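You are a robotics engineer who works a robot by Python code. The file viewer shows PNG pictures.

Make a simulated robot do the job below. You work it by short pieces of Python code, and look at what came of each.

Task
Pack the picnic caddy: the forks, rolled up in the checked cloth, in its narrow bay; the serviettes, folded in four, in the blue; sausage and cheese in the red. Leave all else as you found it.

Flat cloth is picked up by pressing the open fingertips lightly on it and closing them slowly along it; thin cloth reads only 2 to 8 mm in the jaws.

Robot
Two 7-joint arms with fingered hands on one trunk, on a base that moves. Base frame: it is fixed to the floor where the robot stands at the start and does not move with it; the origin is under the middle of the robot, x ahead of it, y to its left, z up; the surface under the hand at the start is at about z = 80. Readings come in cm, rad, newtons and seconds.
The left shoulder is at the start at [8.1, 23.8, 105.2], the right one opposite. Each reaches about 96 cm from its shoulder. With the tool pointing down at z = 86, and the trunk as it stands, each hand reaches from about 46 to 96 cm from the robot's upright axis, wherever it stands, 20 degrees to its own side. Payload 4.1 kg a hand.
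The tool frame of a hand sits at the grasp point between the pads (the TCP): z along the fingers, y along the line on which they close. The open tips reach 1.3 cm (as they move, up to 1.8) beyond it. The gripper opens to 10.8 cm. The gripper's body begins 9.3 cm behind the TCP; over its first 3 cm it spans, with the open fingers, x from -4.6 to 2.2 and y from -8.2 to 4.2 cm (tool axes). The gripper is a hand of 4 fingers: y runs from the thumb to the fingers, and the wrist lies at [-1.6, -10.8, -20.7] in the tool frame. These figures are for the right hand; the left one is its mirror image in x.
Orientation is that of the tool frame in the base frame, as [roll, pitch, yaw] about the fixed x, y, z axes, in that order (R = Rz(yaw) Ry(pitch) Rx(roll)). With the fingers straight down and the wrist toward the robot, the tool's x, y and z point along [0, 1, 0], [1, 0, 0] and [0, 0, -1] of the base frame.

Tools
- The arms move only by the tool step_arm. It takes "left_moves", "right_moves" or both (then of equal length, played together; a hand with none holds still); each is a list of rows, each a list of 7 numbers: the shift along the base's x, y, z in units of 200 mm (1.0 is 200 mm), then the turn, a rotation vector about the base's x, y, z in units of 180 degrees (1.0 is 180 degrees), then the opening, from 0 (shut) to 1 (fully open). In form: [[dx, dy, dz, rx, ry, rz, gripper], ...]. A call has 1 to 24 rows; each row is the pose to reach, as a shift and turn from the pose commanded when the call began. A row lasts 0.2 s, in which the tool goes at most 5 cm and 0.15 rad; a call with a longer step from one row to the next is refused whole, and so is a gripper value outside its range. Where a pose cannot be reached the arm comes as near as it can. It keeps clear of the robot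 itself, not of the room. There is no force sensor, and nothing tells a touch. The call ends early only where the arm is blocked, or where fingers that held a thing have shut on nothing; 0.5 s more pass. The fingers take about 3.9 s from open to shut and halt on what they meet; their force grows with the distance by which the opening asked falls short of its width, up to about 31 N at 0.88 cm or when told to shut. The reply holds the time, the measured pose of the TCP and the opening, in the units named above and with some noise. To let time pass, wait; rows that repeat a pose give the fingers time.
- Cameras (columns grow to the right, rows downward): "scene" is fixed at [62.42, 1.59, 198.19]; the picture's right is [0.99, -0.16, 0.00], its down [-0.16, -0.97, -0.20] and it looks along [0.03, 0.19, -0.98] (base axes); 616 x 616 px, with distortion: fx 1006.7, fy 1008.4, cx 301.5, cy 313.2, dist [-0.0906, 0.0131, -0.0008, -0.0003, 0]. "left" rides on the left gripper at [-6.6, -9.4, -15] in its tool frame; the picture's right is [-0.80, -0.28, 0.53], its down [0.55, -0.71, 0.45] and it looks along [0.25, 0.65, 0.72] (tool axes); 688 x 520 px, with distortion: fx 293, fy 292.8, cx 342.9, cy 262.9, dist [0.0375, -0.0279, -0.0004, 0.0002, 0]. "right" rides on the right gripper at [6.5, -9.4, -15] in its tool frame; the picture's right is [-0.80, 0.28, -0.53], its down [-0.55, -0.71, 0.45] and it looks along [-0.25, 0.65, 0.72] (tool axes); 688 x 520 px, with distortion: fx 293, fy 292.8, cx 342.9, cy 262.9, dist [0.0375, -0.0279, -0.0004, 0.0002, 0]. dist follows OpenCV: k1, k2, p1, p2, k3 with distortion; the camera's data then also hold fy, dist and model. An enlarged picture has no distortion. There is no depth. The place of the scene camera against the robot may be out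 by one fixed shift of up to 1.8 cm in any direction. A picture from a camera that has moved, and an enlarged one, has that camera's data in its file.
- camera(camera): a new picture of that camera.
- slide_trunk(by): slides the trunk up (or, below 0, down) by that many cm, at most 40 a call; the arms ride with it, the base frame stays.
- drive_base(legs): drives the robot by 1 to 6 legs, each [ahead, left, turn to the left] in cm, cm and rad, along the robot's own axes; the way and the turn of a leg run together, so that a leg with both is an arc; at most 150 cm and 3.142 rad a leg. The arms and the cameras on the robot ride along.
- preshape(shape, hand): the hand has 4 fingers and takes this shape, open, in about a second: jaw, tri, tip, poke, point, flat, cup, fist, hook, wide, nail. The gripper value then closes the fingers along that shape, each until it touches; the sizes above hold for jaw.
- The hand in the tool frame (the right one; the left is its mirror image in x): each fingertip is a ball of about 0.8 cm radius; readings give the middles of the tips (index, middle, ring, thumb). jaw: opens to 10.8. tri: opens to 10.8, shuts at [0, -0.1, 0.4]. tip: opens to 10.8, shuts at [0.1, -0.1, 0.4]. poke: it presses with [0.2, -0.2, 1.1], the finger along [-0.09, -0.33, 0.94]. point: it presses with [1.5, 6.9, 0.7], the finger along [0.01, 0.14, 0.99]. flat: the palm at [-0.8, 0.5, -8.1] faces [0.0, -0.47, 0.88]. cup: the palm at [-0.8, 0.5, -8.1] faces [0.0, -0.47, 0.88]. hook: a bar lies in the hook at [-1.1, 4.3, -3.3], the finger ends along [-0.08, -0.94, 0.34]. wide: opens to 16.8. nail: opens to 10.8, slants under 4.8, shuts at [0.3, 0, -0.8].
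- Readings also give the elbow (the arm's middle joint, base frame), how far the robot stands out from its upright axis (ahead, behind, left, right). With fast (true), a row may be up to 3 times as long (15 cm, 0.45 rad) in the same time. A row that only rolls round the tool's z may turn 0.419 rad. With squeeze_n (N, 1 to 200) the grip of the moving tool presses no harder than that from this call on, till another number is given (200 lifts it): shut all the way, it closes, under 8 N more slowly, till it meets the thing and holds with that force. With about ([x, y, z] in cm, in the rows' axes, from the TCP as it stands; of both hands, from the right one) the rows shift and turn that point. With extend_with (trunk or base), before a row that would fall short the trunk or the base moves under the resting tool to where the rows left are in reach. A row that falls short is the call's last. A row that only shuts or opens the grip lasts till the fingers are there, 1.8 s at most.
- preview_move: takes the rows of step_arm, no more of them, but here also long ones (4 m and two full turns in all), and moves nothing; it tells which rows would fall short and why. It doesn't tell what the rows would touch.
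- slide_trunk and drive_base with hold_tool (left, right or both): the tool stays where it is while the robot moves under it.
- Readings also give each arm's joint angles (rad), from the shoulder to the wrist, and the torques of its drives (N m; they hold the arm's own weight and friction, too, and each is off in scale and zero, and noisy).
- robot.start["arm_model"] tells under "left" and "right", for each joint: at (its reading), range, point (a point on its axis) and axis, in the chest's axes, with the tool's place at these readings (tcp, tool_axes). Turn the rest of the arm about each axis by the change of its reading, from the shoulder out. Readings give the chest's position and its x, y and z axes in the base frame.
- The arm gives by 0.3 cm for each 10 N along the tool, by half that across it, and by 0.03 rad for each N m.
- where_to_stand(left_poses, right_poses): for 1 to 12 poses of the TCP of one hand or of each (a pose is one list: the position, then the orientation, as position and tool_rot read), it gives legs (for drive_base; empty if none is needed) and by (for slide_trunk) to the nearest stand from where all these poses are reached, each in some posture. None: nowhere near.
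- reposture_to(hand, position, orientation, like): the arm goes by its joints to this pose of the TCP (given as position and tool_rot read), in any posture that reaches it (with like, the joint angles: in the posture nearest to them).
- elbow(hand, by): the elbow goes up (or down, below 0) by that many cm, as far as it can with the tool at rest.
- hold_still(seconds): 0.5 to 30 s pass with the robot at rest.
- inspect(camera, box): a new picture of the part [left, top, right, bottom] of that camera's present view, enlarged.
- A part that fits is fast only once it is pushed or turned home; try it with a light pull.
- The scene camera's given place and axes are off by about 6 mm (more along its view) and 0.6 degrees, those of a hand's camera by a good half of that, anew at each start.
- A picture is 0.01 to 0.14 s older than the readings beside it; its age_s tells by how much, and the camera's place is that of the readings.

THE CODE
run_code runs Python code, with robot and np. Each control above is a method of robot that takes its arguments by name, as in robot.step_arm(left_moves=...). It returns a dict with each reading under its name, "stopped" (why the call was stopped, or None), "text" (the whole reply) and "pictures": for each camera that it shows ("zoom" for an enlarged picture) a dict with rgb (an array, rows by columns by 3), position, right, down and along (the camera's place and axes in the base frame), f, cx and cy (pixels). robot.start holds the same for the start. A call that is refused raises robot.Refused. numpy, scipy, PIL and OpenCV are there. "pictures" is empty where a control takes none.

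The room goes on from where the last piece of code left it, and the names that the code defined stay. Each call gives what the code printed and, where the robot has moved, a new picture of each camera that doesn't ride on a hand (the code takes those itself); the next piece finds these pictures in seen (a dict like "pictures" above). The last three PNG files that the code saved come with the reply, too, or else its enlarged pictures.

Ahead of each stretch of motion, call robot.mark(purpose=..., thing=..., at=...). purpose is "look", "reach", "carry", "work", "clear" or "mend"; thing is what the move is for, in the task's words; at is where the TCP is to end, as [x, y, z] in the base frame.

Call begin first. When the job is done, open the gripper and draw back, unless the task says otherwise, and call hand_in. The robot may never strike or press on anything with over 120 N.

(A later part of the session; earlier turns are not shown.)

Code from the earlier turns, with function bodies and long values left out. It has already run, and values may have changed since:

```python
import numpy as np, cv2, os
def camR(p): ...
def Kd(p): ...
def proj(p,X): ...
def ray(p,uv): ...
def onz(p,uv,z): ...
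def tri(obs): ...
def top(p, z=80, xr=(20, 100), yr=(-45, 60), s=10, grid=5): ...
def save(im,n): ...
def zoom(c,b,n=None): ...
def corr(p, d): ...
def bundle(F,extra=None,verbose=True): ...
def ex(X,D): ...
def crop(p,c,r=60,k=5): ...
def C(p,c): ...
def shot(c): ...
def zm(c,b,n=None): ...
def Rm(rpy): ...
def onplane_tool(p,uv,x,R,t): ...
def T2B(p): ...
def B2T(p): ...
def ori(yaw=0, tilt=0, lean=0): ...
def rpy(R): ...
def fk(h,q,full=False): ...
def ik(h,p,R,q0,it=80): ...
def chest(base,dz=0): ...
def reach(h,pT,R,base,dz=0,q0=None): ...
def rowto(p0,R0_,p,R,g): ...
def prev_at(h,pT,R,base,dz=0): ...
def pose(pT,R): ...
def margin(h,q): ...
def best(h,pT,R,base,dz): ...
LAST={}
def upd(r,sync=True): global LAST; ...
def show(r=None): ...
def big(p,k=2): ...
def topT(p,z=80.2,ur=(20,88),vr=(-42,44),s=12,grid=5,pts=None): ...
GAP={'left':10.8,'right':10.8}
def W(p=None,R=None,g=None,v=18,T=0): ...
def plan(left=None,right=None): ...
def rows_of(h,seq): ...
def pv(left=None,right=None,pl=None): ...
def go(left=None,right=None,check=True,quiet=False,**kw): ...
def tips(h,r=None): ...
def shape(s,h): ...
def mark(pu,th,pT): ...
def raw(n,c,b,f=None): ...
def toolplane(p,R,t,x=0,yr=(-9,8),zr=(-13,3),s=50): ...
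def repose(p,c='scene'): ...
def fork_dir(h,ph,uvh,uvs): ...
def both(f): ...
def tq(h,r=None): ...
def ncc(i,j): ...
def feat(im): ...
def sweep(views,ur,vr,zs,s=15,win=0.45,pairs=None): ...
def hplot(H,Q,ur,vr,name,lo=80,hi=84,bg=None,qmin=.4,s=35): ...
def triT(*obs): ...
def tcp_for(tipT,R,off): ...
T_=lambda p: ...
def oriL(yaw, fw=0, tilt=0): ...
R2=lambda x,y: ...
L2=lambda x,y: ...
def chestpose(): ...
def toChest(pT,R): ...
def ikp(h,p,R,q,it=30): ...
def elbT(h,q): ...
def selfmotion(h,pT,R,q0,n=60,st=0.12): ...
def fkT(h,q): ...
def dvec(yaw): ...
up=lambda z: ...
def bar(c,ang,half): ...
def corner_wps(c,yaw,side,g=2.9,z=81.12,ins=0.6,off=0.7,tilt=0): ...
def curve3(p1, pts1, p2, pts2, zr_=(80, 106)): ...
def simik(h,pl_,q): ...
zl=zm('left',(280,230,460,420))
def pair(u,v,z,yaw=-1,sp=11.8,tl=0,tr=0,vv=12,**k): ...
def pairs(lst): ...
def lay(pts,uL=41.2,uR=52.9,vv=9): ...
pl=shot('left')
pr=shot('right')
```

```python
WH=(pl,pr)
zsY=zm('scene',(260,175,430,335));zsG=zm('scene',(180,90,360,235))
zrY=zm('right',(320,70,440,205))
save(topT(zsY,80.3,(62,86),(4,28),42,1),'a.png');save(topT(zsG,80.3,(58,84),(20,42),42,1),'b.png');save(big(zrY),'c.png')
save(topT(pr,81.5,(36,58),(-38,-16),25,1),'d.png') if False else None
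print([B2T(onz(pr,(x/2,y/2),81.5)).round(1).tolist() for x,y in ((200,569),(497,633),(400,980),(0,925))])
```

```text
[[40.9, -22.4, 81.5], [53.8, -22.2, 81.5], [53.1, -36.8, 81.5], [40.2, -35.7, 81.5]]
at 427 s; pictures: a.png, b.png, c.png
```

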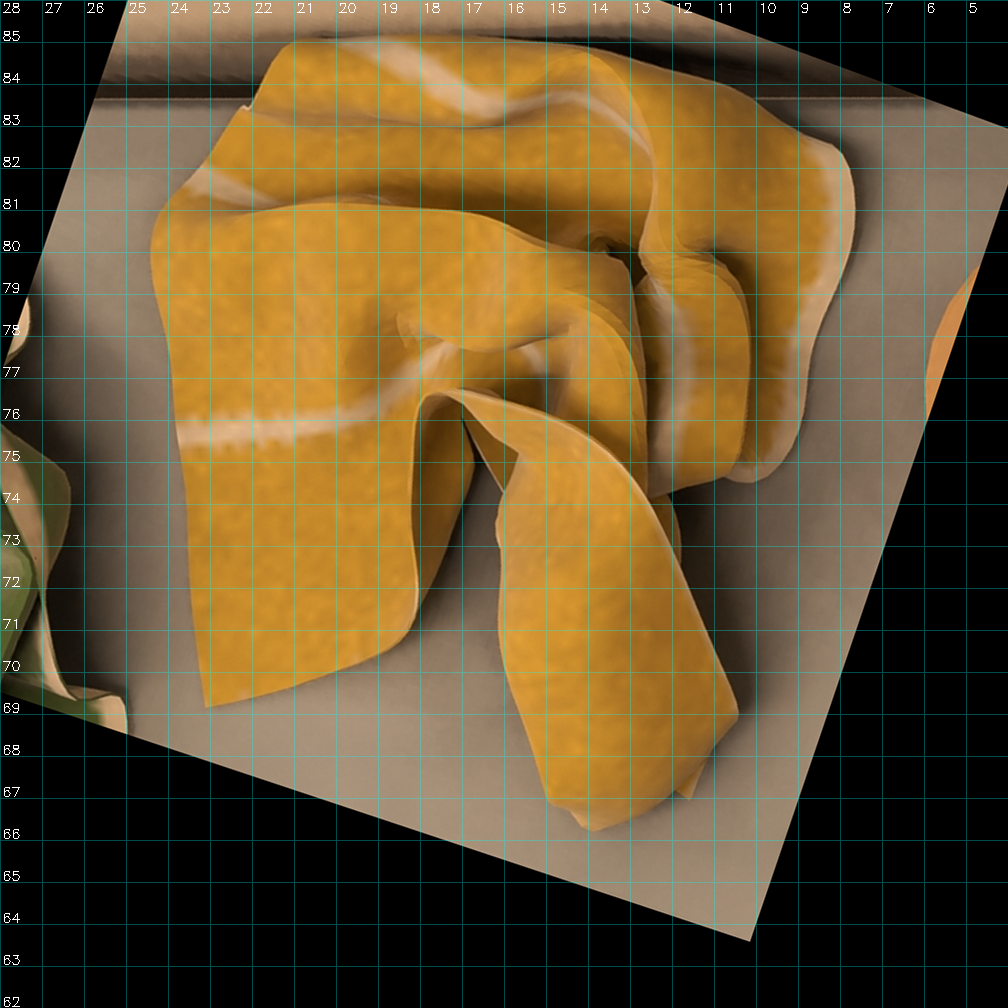

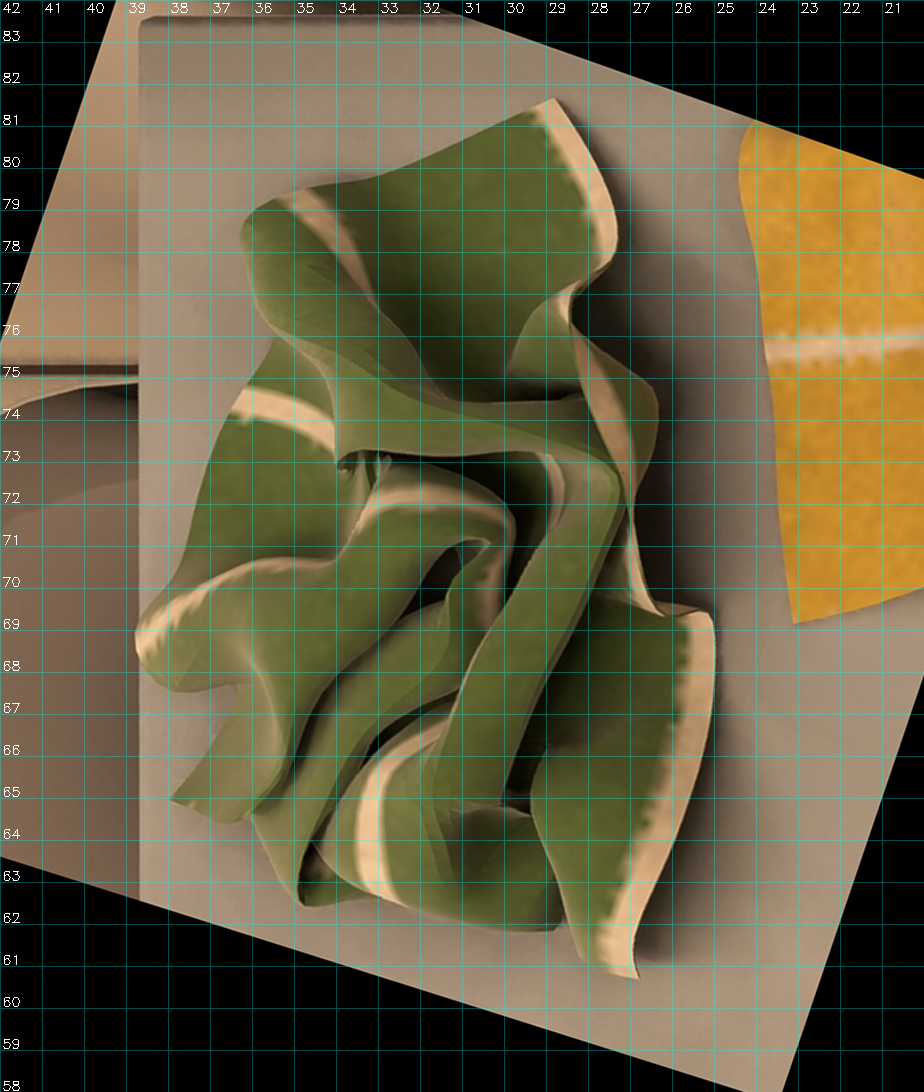

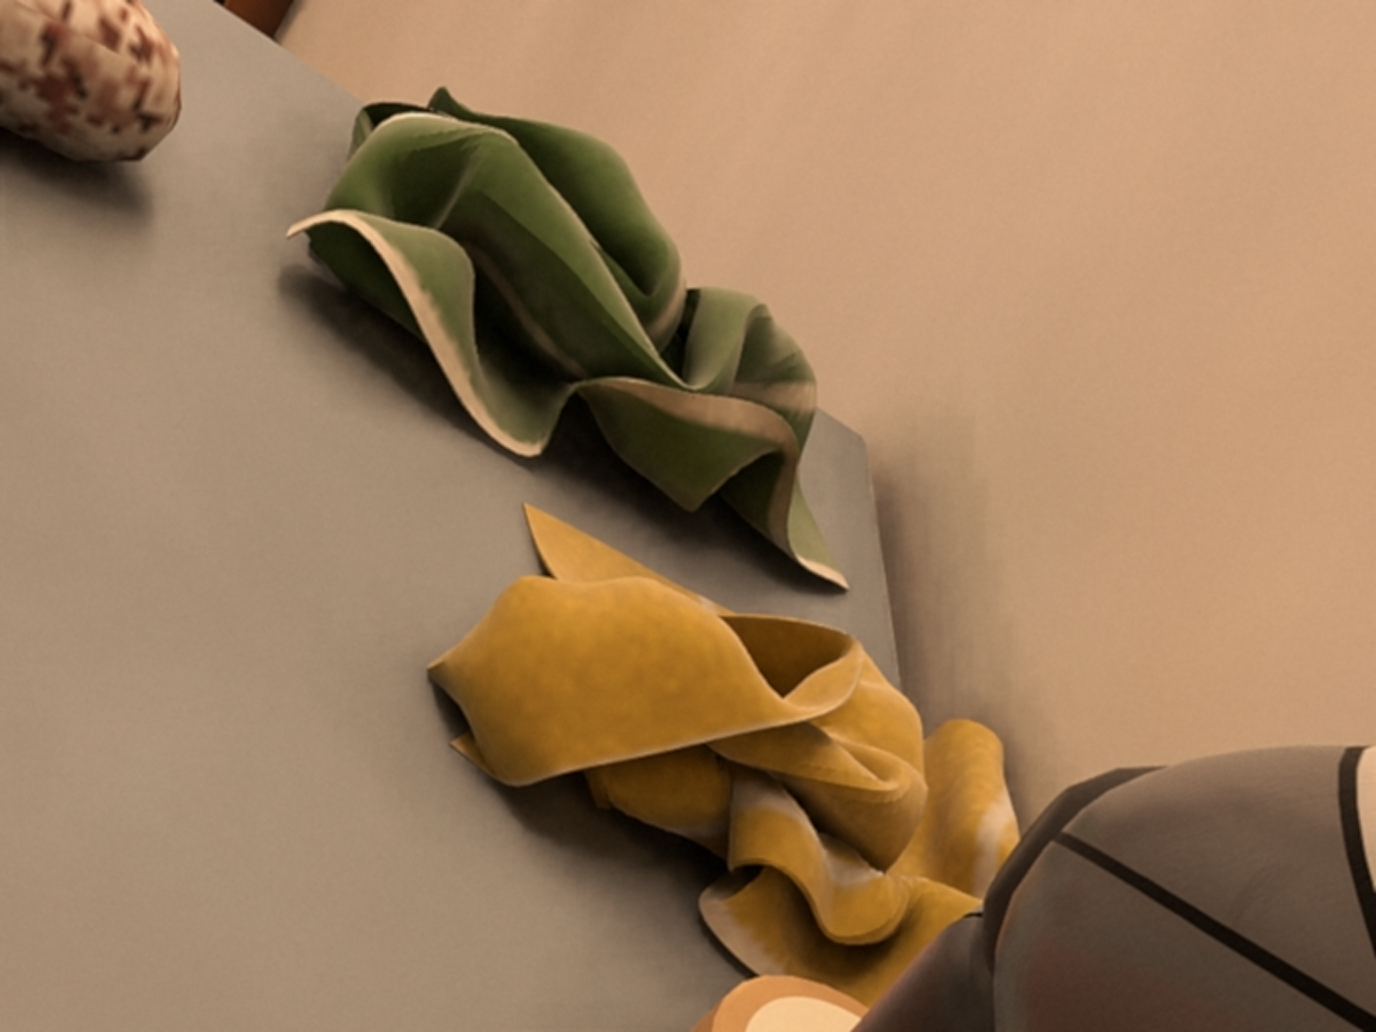

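```python
P,P2,ww=corner_wps((69.2,23.1),-74,1,g=2.8,ins=0.55,off=0.7)
Rk=oriL(-74,-12)
ww=[W((55,2,95),oriL(-72,-6),2.8,v=22),W(P+up(3.5),Rk,2.8,v=20)]+ww[1:]
lift=[W(P2+(-.8,0,3),v=6),W((61,18,94),oriL(-70,-5),v=13),W((52,14,104.5),oriL(-62,0),v=14)]
pl_=plan(ww+lift);print(simik('left',pl_,np.array(LAST['left_joint angles']))[::3].round(2));print(pv(pl=pl_))
```

```text
[[ 1.53  0.38 -1.49  1.79  1.16 -0.78  0.57]
 [ 1.48  0.61 -1.51  1.87  1.18 -0.72  0.42]
 [ 1.45  0.8  -1.53  1.82  1.35 -0.62  0.13]
 [ 1.37  0.83 -1.48  1.53  1.72 -0.59 -0.47]
 [ 1.24  0.72 -1.31  1.09  1.94 -0.74 -0.99]
 [ 1.19  0.65 -1.28  0.97  1.96 -0.74 -1.1 ]
 [ 1.18  0.64 -1.27  0.96  1.96 -0.74 -1.11]
 [ 1.19  0.63 -1.28  0.95  1.95 -0.74 -1.11]
 [ 1.19  0.62 -1.28  0.94  1.95 -0.74 -1.1 ]
 [ 1.19  0.61 -1.28  0.94  1.95 -0.74 -1.1 ]
 [ 1.19  0.61 -1.28  0.94  1.95 -0.74 -1.1 ]
 [ 1.22  0.68 -1.31  1.06  1.94 -0.72 -1.01]
 [ 1.29  0.83 -1.4   1.34  1.89 -0.67 -0.76]
 [ 1.4   0.98 -1.49  1.64  1.82 -0.65 -0.44]
 [ 1.53  1.08 -1.55  1.89  1.71 -0.64 -0.09]
 [ 1.62  1.13 -1.56  2.03  1.64 -0.68  0.15]]
(True, 46, 'every row is in reach\nleft fingertips at the last pose, as now bent (base frame): [[50.1, 21.0, 104.1], [49.4, 23.5, 109.6], [50.5, 24.9, 110.5], [47.7, 24.3, 104.2]]')
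at 427 s; pictures: scene
```

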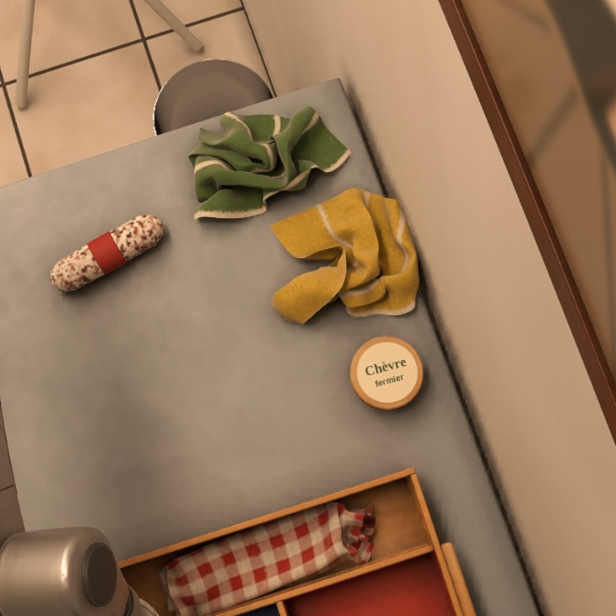

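```python
mark('reach','yellow serviette',P)
Rk=oriL(-74,-9)
go(left=[W((56,3,96),oriL(-72,-5),2.8,v=22),W(P+(-1,-1,6.5),Rk,2.8,v=20),W(P+up(1.0),None,2.8,v=9),W(P,v=3),W(P2,None,0.3,T=2.2),W(None,None,0,T=.5)],
   right=[W((53,-16,96),ori(62),2.6),W((50,-7,94),ori(50),2.6)])
print(tips('left').round(2)[[0,3]])
mark('work','yellow serviette',(50,14,105))
go(left=[W(P2+(-.8,0,3),v=6),W((60,18,94.5),oriL(-70,-5),v=13),W((50,14,105),oriL(-62,0),v=14)])
pl=shot('left');pr=shot('right');ps=shot('scene')
save(big(pl),'a.png');save(big(pr),'b.png')
```

```text
left N 32 t 435.9 T [71.03 19.6  81.25] err [0.07 0.08 0.13] rerr [-0.   0.1 -0.2] gap 0.1 q [ 1.2   0.59 -1.23  0.89  1.94 -0.82 -1.1 ]
right N 32 t 435.9 T [50.01 -6.94 94.03] err [0.01 0.06 0.03] rerr [0.1 0.  0.3] gap 2.64 q [ 1.09  1.02 -1.21  2.14  1.01 -0.92  0.59]
[[71.05 18.97 80.92]
 [70.86 19.9  81.14]]
time: 439.1
left_position: [47.82, 22.89, 104.12]
left_tool_rot: [3.136, -0.01, 0.641]
left_finger_gap: 0.0
left_shape: tip
left_fingertips: [[-0.22, 0.23, 0.42], [0.95, -0.39, -5.39], [2.73, -0.73, -6.24], [-0.08, -0.77, 0.33]]
left_joint angles: [1.546, 1.152, -1.47, 2.08, 1.578, -0.723, 0.173]
left_joint torques: [20.33, 4.76, 10.58, -1.47, -0.97, 0.72, 0.03]
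left_elbow: [17.2, 55.8, 130.5]
right_position: [50.44, 1.55, 94.04]
right_tool_rot: [3.14, -0.002, 2.618]
right_finger_gap: 2.64
right_shape: tip
right_fingertips: [[0.03, 2.12, 0.43], [-0.91, -0.4, -5.07], [-2.75, -0.7, -5.96], [-0.11, -2.19, 0.29]]
right_joint angles: [1.089, 1.018, -1.211, 2.136, 1.009, -0.922, 0.586]
right_joint torques: [27.03, 12.09, 17.1, -0.55, -1.45, 1.08, -0.22]
right_elbow: [34.6, -41.1, 116.1]
left joints allow a turn about the tool's z of: [3.142, -2.618]
trunk travel left (down, up): [-71.5, 22.5]
robot x, y, heading: [-10.26, 1.27, 0.178]
stands out: [67.0, 29.0, 56.0, 56.0]
chest position: [-9.79, 1.15, 120.84]
chest axes: [[0.9842, 0.1768, -0.0039], [-0.1768, 0.9842, 0.0002], [0.0039, 0.0005, 1.0]]
stopped in row 14 (left hand): the held thing left the tool; the commanded pose is now the measured one
Traceback (most recent call last):
  File "code156", line 7, in <module>
    go(left=[W(P2+(-.8,0,3),v=6),W((60,18,94.5),oriL(-70,-5),v=13),W((50,14,105),oriL(-62,0),v=14)])
    ~~^^^^^^^^^^^^^^^^^^^^^^^^^^^^^^^^^^^^^^^^^^^^^^^^^^^^^^^^^^^^^^^^^^^^^^^^^^^^^^^^^^^^^^^^^^^^^^
  File "code18", line 54, in go
    upd(r);print(r['text']);raise RuntimeError('stopped: '+str(r['stopped']))
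                            ^^^^^^^^^^^^^^^^^^^^^^^^^^^^^^^^^^^^^^^^^^^^^^^^^
RuntimeError: stopped: stopped in row 14 (left hand): the held thing left the tool; the commanded pose is now the measured one
at 439 s; pictures: scene
```

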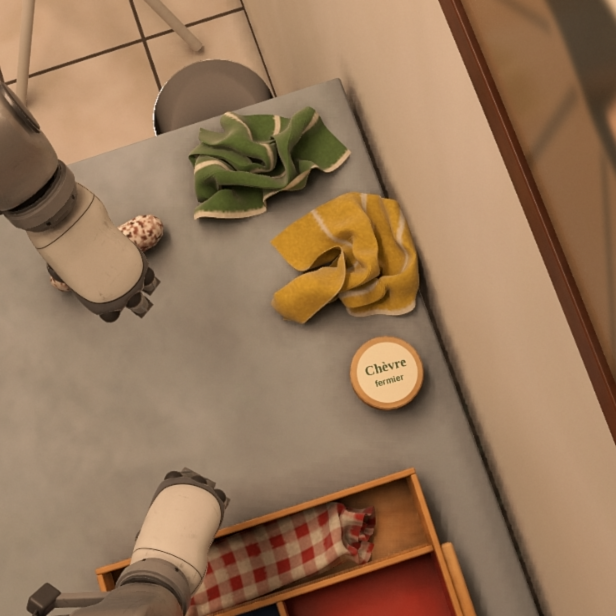

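```python
GAP['left']=0
zsY=zm('scene',(260,175,430,335));pr=shot('right');pl=shot('left')
uv=proj(pr,T2B((71,17,82)));zrY=zm('right',(uv[0]-60,uv[1]-50,uv[0]+60,uv[1]+50))
uv=proj(pl,T2B((71,17,82)));print(uv)
save(topT(zsY,80.3,(64,82),(8,28),50,1),'a.png');save(big(zrY),'b.png');save(big(pl),'c.png')
```

```text
[309.44 394.44]
at 439 s; pictures: a.png, b.png, c.png
```

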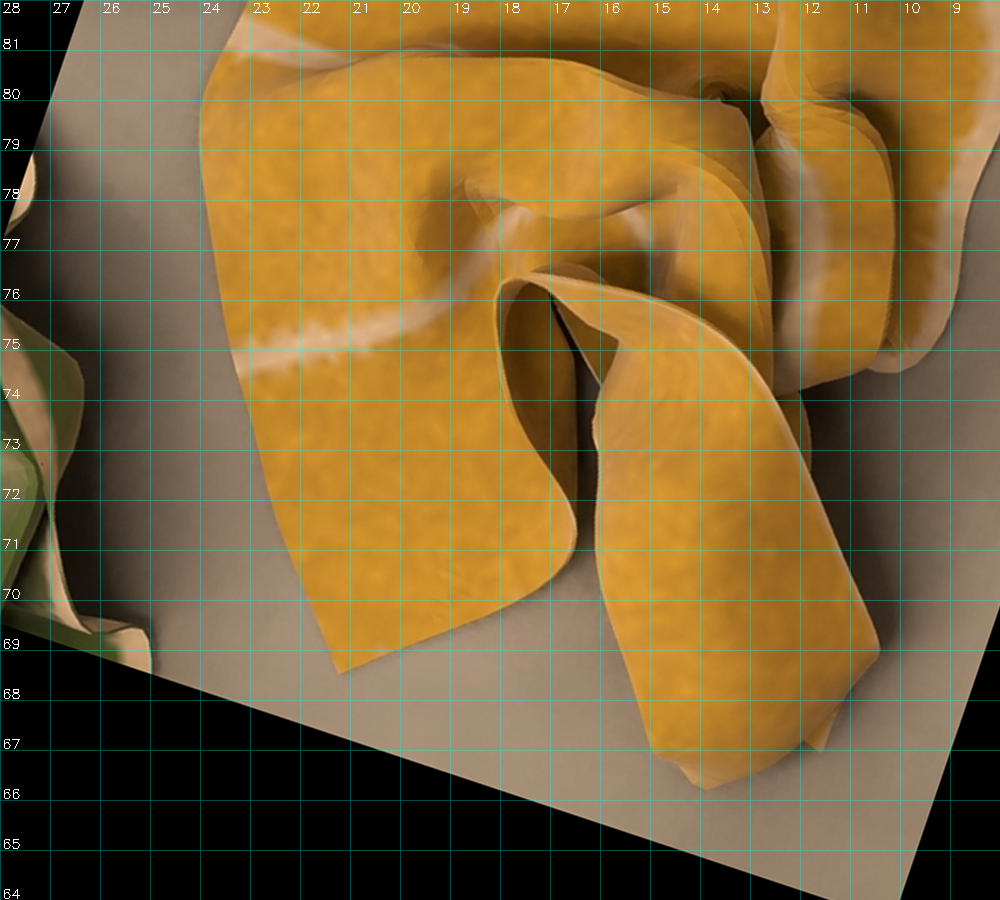

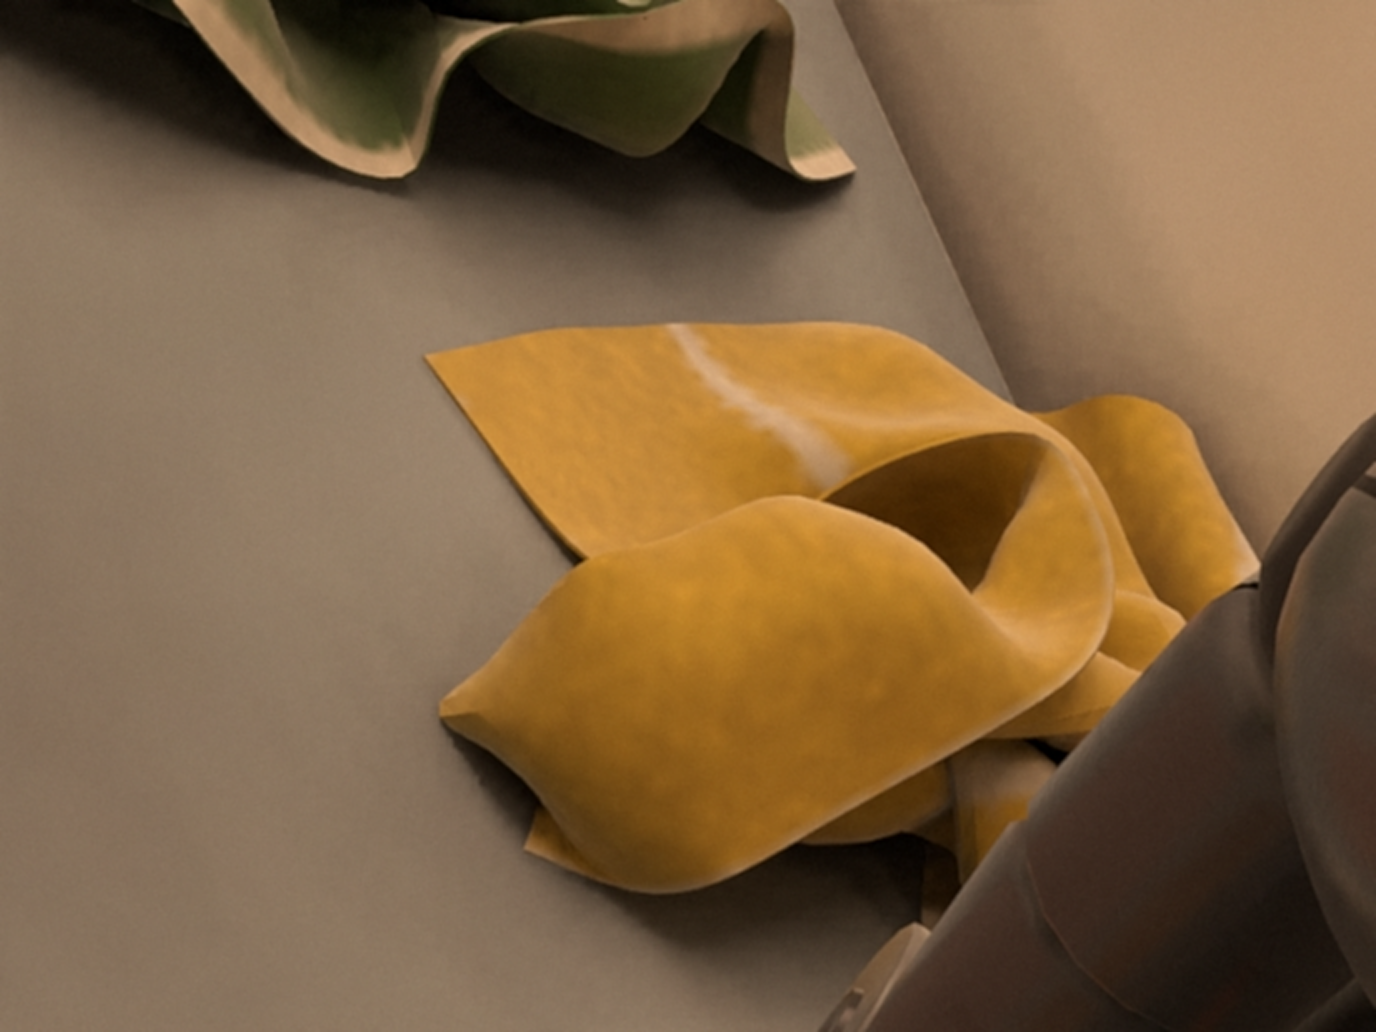

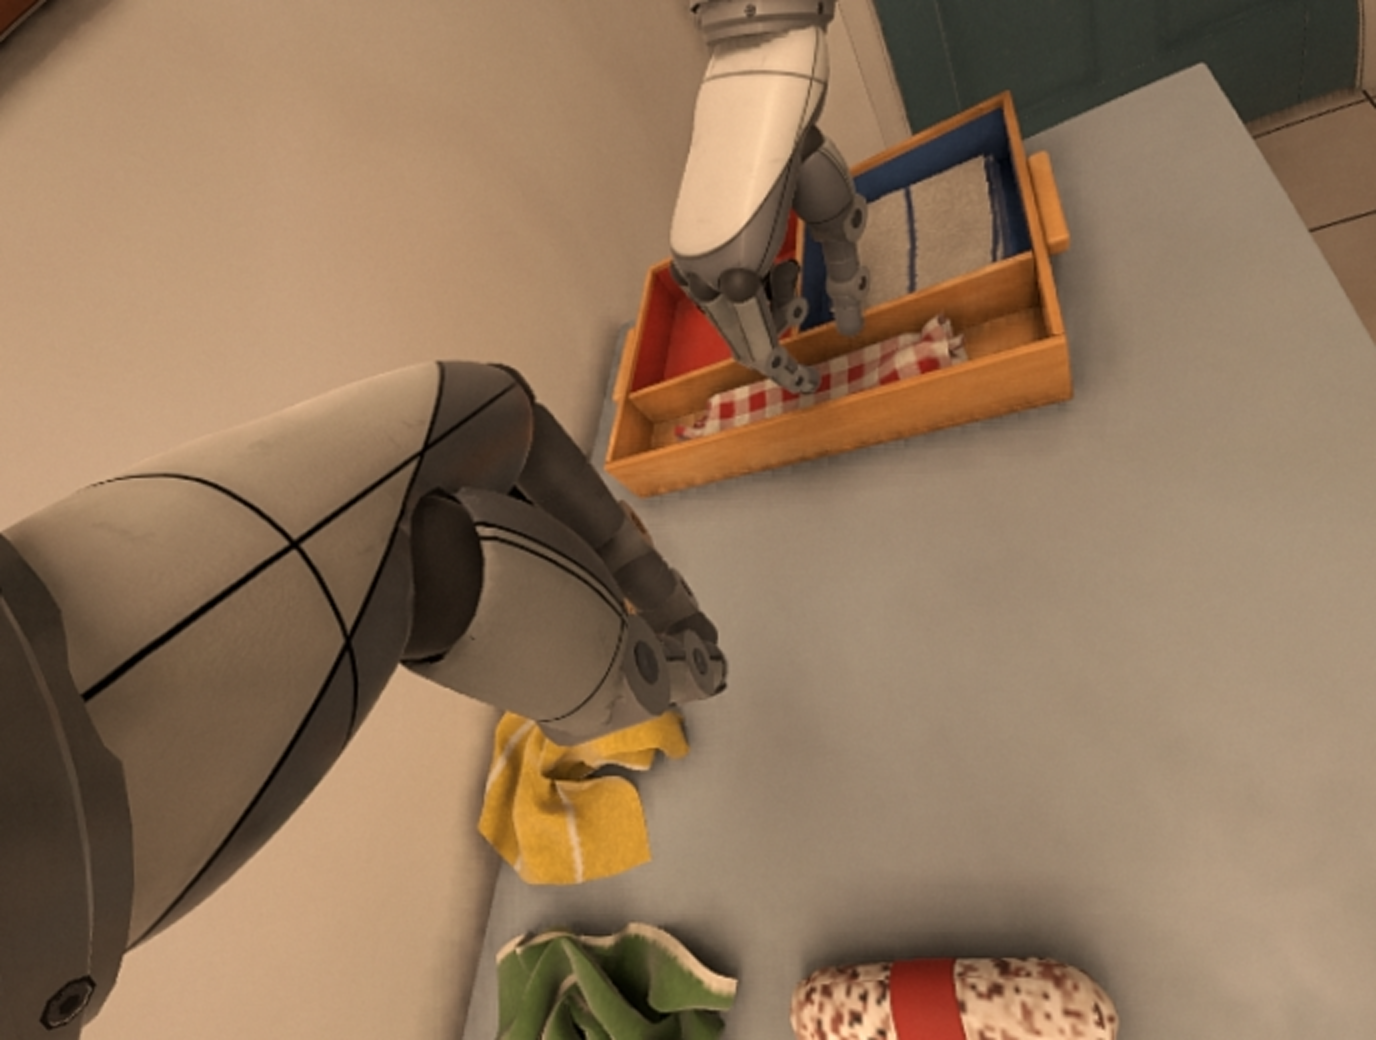

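```python
P,P2,ww=corner_wps((68.55,21.22),17,-1,g=3.0,ins=0.6,off=0.8)
mark('mend','yellow serviette',P)
Rk=ori(17,0,-8)
go(left=[W((62,19,94),ori(-15,0,-4),3.0,v=18),W(P+(-.5,0,4),Rk,3.0,v=16),W(P+up(1.0),None,3.0,v=9),W(P,v=3),W(P2,None,0.3,T=2.2),W(None,None,0,T=.5),W(P2+(-1,-.3,2.5),v=5)])
print(tips('left').round(2)[[0,3]])
zl=zm('left',(270,230,450,400));pr=shot('right');uv=proj(pr,T2B((71,20,83)));zrY=zm('right',(uv[0]-60,uv[1]-50,uv[0]+60,uv[1]+50))
save(np.hstack([zl['rgb'],zrY['rgb']]),'a.png')
```

```text
time: 447.1
left_position: [67.2, 33.13, 83.56]
left_tool_rot: [3.138, -0.141, 2.037]
left_finger_gap: 0.0
left_shape: tip
left_fingertips: [[-0.19, 0.49, 0.41], [1.04, -0.37, -5.31], [2.72, -0.66, -6.04], [-0.14, -0.45, 0.31]]
left_joint angles: [1.279, 0.571, -1.574, 1.204, 0.787, -1.124, 1.461]
left_joint torques: [27.79, 6.7, 8.47, -0.71, -1.23, 0.01, 0.01]
left_elbow: [28.3, 42.1, 114.1]
right_position: [50.49, 1.53, 94.01]
right_tool_rot: [3.14, -0.002, 2.616]
right_finger_gap: 2.64
right_shape: tip
right_fingertips: [[0.03, 2.12, 0.43], [-0.91, -0.4, -5.07], [-2.75, -0.7, -5.96], [-0.11, -2.19, 0.29]]
right_joint angles: [1.089, 1.019, -1.211, 2.14, 1.009, -0.922, 0.588]
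right_joint torques: [26.86, 11.68, 16.81, -0.24, -1.5, 1.01, -0.13]
right_elbow: [34.6, -41.1, 116.1]
left joints allow a turn about the tool's z of: [1.396, -0.873]
trunk travel left (down, up): [-71.5, 22.5]
robot x, y, heading: [-10.26, 1.27, 0.178]
stands out: [87.0, 29.0, 42.0, 56.0]
chest position: [-9.66, 1.14, 120.82]
chest axes: [[0.9842, 0.1768, -0.005], [-0.1768, 0.9842, 0.0005], [0.005, 0.0004, 1.0]]
stopped in row 17 (left hand): the held thing left the tool; the commanded pose is now the measured one
Traceback (most recent call last):
  File "code158", line 4, in <module>
    go(left=[W((62,19,94),ori(-15,0,-4),3.0,v=18),W(P+(-.5,0,4),Rk,3.0,v=16),W(P+up(1.0),None,3.0,v=9),W(P,v=3),W(P2,None,0.3,T=2.2),W(None,None,0,T=.5),W(P2+(-1,-.3,2.5),v=5)])
    ~~^^^^^^^^^^^^^^^^^^^^^^^^^^^^^^^^^^^^^^^^^^^^^^^^^^^^^^^^^^^^^^^^^^^^^^^^^^^^^^^^^^^^^^^^^^^^^^^^^^^^^^^^^^^^^^^^^^^^^^^^^^^^^^^^^^^^^^^^^^^^^^^^^^^^^^^^^^^^^^^^^^^^^^^^^^^
  File "code18", line 54, in go
    upd(r);print(r['text']);raise RuntimeError('stopped: '+str(r['stopped']))
                            ^^^^^^^^^^^^^^^^^^^^^^^^^^^^^^^^^^^^^^^^^^^^^^^^^
RuntimeError: stopped: stopped in row 17 (left hand): the held thing left the tool; the commanded pose is now the measured one
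at 447 s; pictures: scene
```

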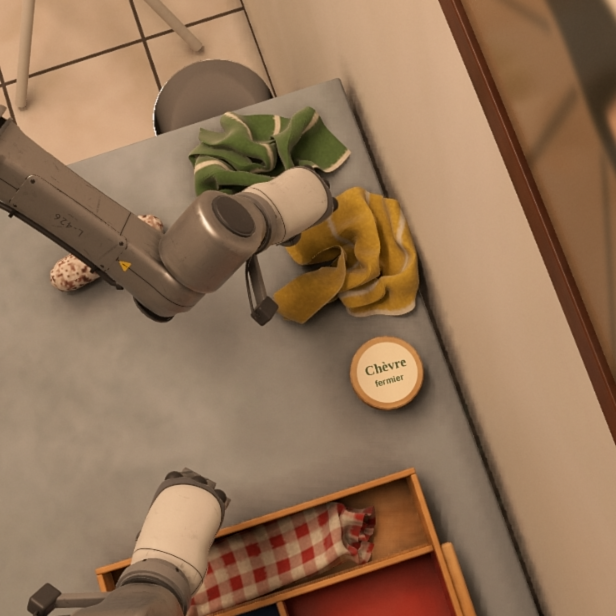

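```python
GAP['left']=0;show()
zl=zm('left',(230,200,480,440));pr=shot('right');pl=shot('left');uv=proj(pr,T2B((72,20,82)));zrY=zm('right',(uv[0]-60,uv[1]-50,uv[0]+60,uv[1]+50))
save(big(zl),'a.png');save(big(zrY),'b.png');save(topT(pl,80.3,(64,82),(8,28),45,1),'c.png')
```

```text
t 447.1 stopped stopped in row 17 (left hand): the held thing left the tool; the commanded pose is now the measured one base [-10.26, 1.27, 0.178] chest z 120.82
left T [71.81 21.37 83.56] rot [3.138, -0.141, 2.037] gap 0.0 q [ 1.28  0.57 -1.57  1.2   0.79 -1.12  1.46] elbow [ 35.  37. 114.]
right T [50.03 -6.97 94.01] rot [3.14, -0.002, 2.616] gap 2.64 q [ 1.09  1.02 -1.21  2.14  1.01 -0.92  0.59] elbow [ 27. -46. 116.]
at 447 s; pictures: a.png, b.png, c.png
```

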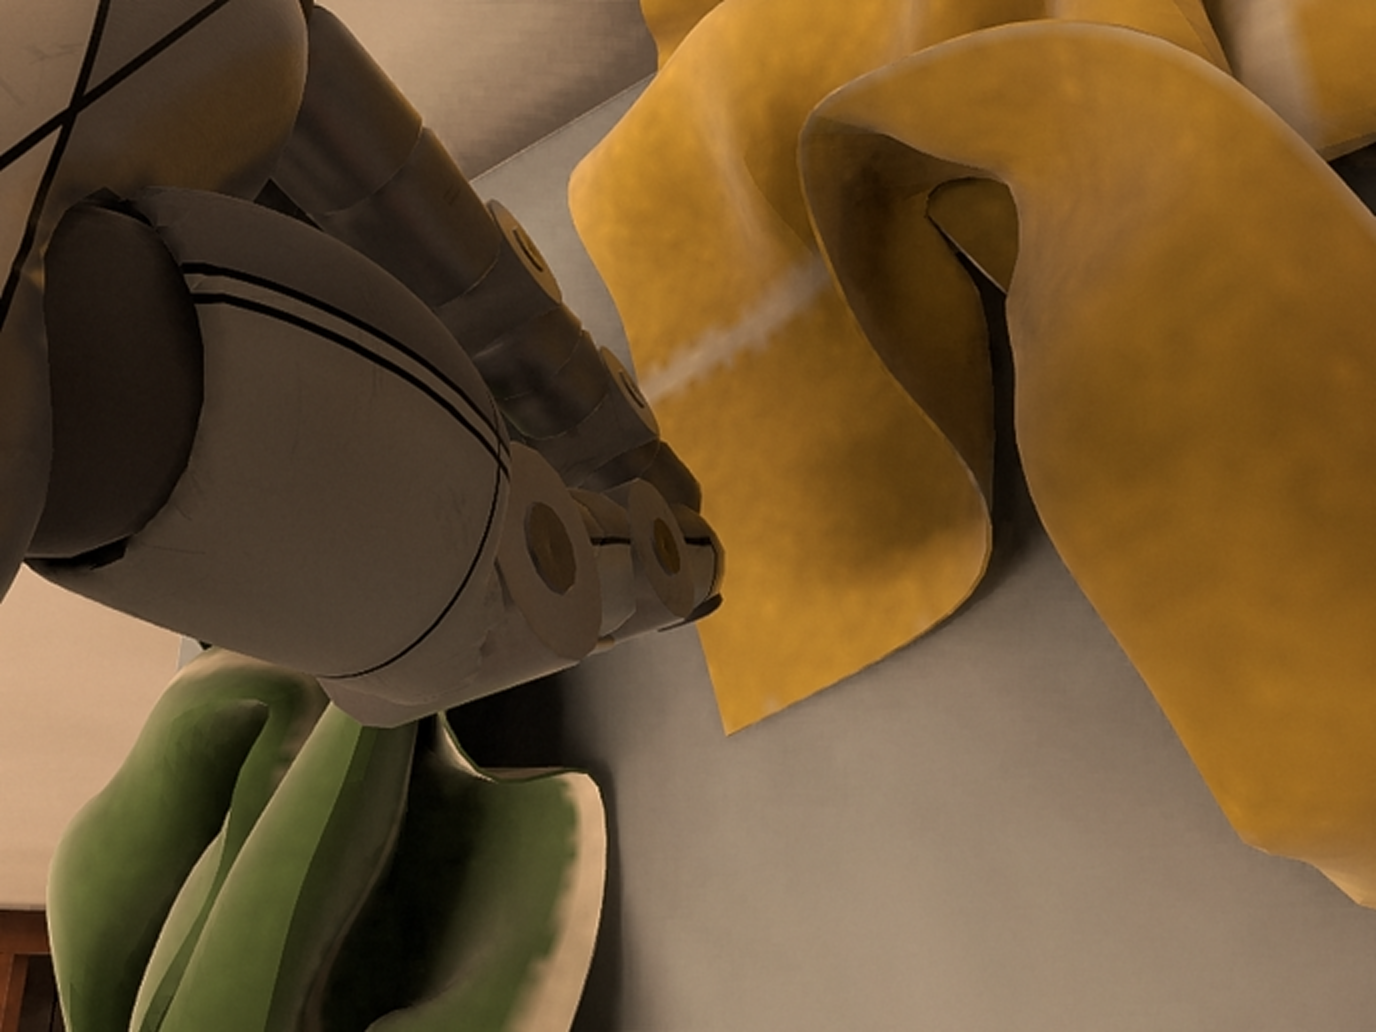

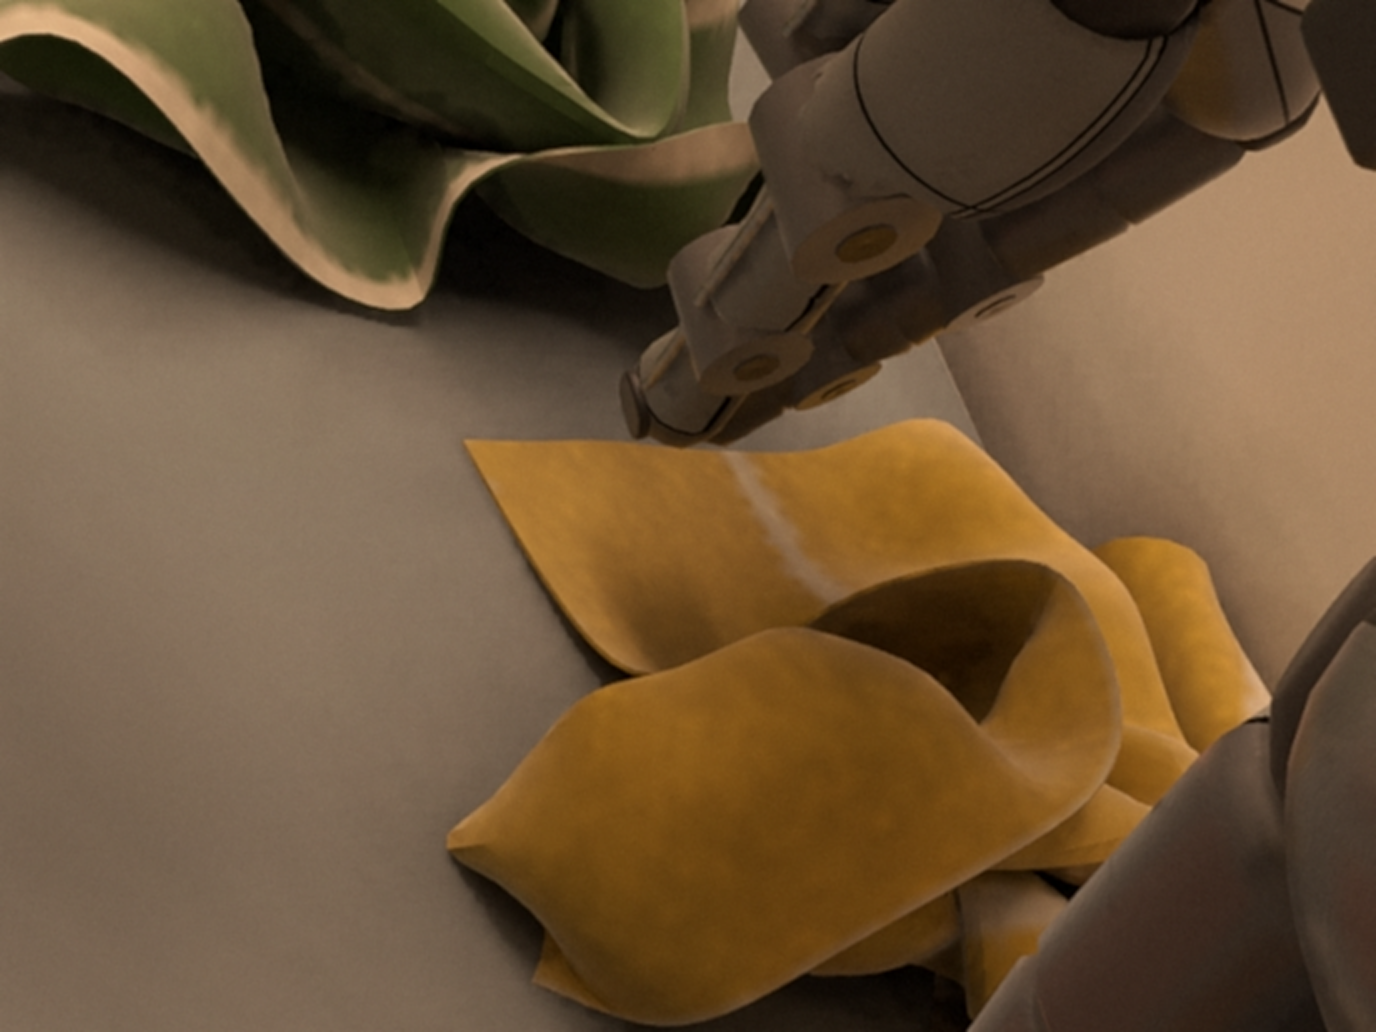

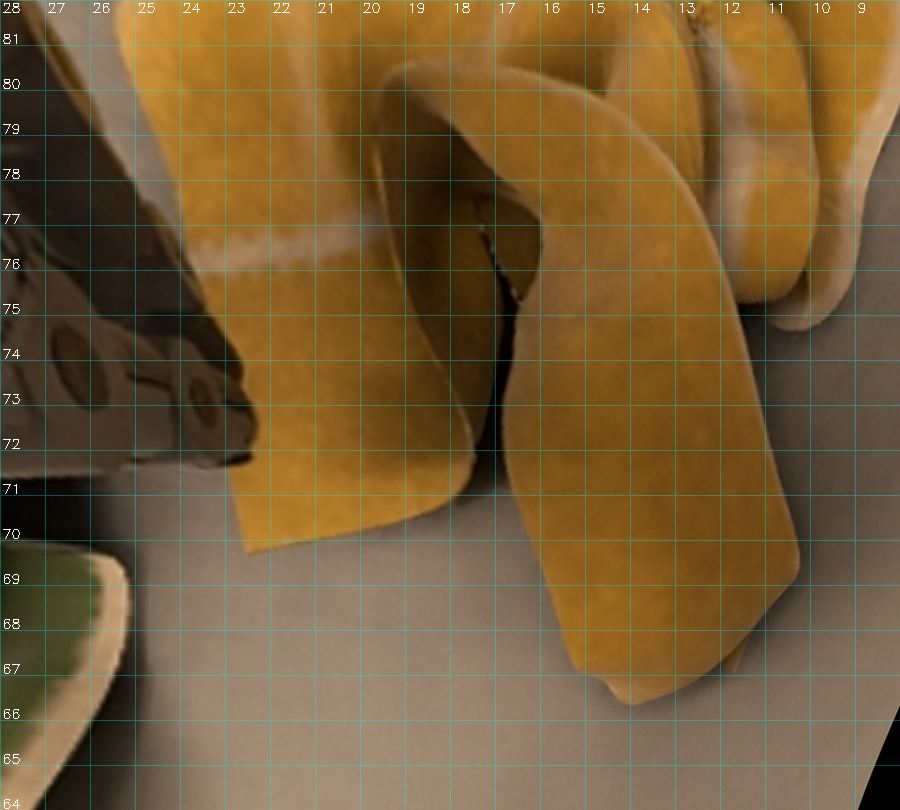

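```python
P,P2,ww=corner_wps((69.75,22.55),9,-1,g=3.3,ins=0.6,off=0.9,z=81.08)
D1=np.array([-3.5,-1.0,0])
go(left=[W(P+up(1.6),ori(9,-1),3.3,v=8,T=1.3),W(P,v=3),W(P+D1,v=4)])
print(tips('left').round(2)[[0,3]],LAST['left_fingertips'],LAST['left_joint torques'])
z1=zm('left',(290,250,430,390))
go(left=[W(P+D1+dvec(9)*.6,None,1.7,T=1.2)])
print(tips('left').round(2)[[0,3]],LAST['left_fingertips'],LAST['left_joint torques'])
z2=zm('left',(290,250,430,390));pr=shot('right');uv=proj(pr,T2B((69,21,81)));zrY=zm('right',(uv[0]-40,uv[1]-30,uv[0]+40,uv[1]+30))
save(np.vstack([np.hstack([z1['rgb'],z2['rgb']]),np.hstack([zrY['rgb'],zrY['rgb']*0])]),'a.png')
```

```text
left N 15 t 450.6 T [69.34 21.11 81.3 ] err [-0.04 -0.02  0.22] rerr [-0.2 -0.3  0. ] gap 3.36 q [ 1.19  0.68 -1.53  1.35  0.72 -0.94  1.45]
[[71.53 21.34 80.91]
 [66.8  20.88 81.02]] [[-0.12, 2.2, 0.36], [0.95, -0.4, -5.08], [2.78, -0.65, -6.02], [0.17, -2.54, 0.31]] [23.19, 7.15, 7.66, 0.12, -0.59, -0.04, -0.11]
left N 7 t 452.7 T [69.87 21.19 81.33] err [-0.1  -0.03  0.25] rerr [-0.2 -0.1  0. ] gap 1.71 q [ 1.19  0.67 -1.53  1.32  0.74 -0.93  1.44]
[[71.36 21.37 80.89]
 [68.06 20.99 81.05]] [[-0.06, 1.5, 0.42], [0.91, -0.36, -5.11], [2.7, -0.76, -5.95], [0.08, -1.82, 0.31]] [23.23, 7.15, 7.33, -0.33, -0.84, -0.01, -0.02]
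at 453 s; pictures: scene, a.png
```

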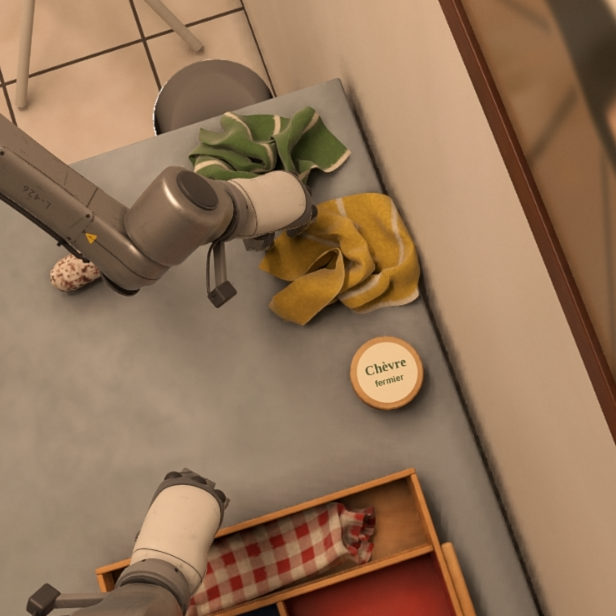

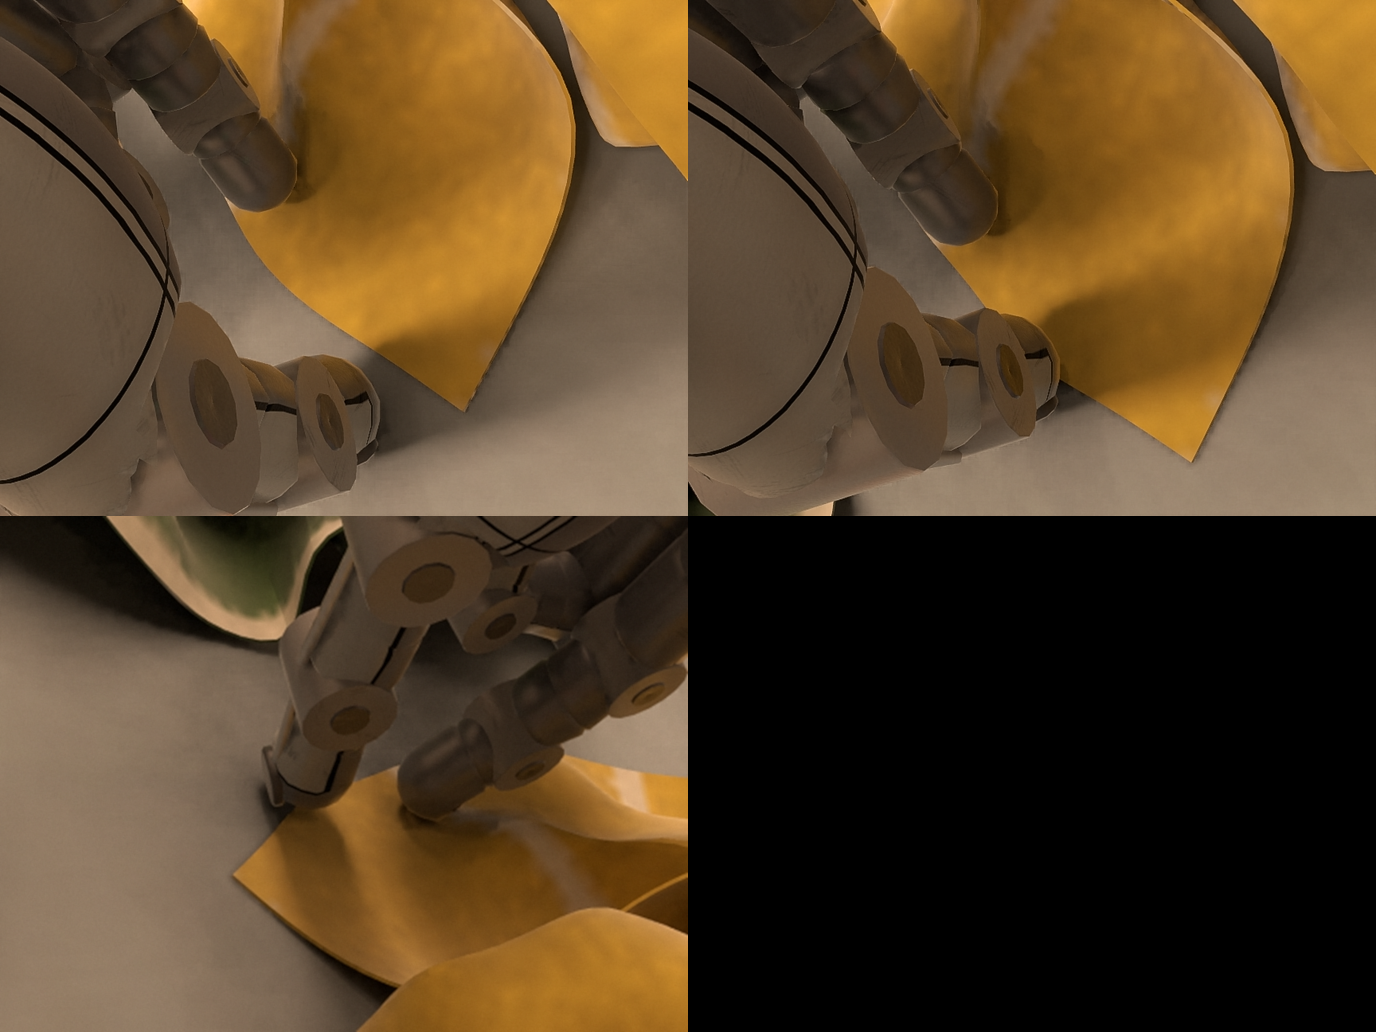

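```python
import inspect as _i
show()
print(tips('left'))
```

```text
t 452.7 stopped None base [-10.27, 1.27, 0.178] chest z 120.87
left T [69.87 21.19 81.33] rot [-3.126, 0.003, 1.897] gap 1.71 q [ 1.19  0.67 -1.53  1.32  0.74 -0.93  1.44] elbow [ 33.  41. 113.]
right T [49.97 -6.97 94.05] rot [3.14, -0.002, 2.618] gap 2.64 q [ 1.09  1.02 -1.21  2.14  1.01 -0.92  0.59] elbow [ 27. -46. 116.]
[[71.36 21.37 80.89]
 [69.45 22.06 86.44]
 [68.79 23.77 87.28]
 [68.06 20.99 81.05]]
at 453 s; pictures: none, as the robot has not moved
```

```python
ps=shot('scene');pl_=shot('left');pr=shot('right')
z1=zm('scene',(260,175,430,335),'a.png')
save(big(pl_),'b.png')
c=proj(pl_,T2B(np.array([68,20.5,80.6])));print(c)
z2=zm('left',(c[0]-110,c[1]-90,c[0]+110,c[1]+90),'c.png')
```

```text
[365.39 352.89]
at 453 s; pictures: a.png, b.png, c.png
```

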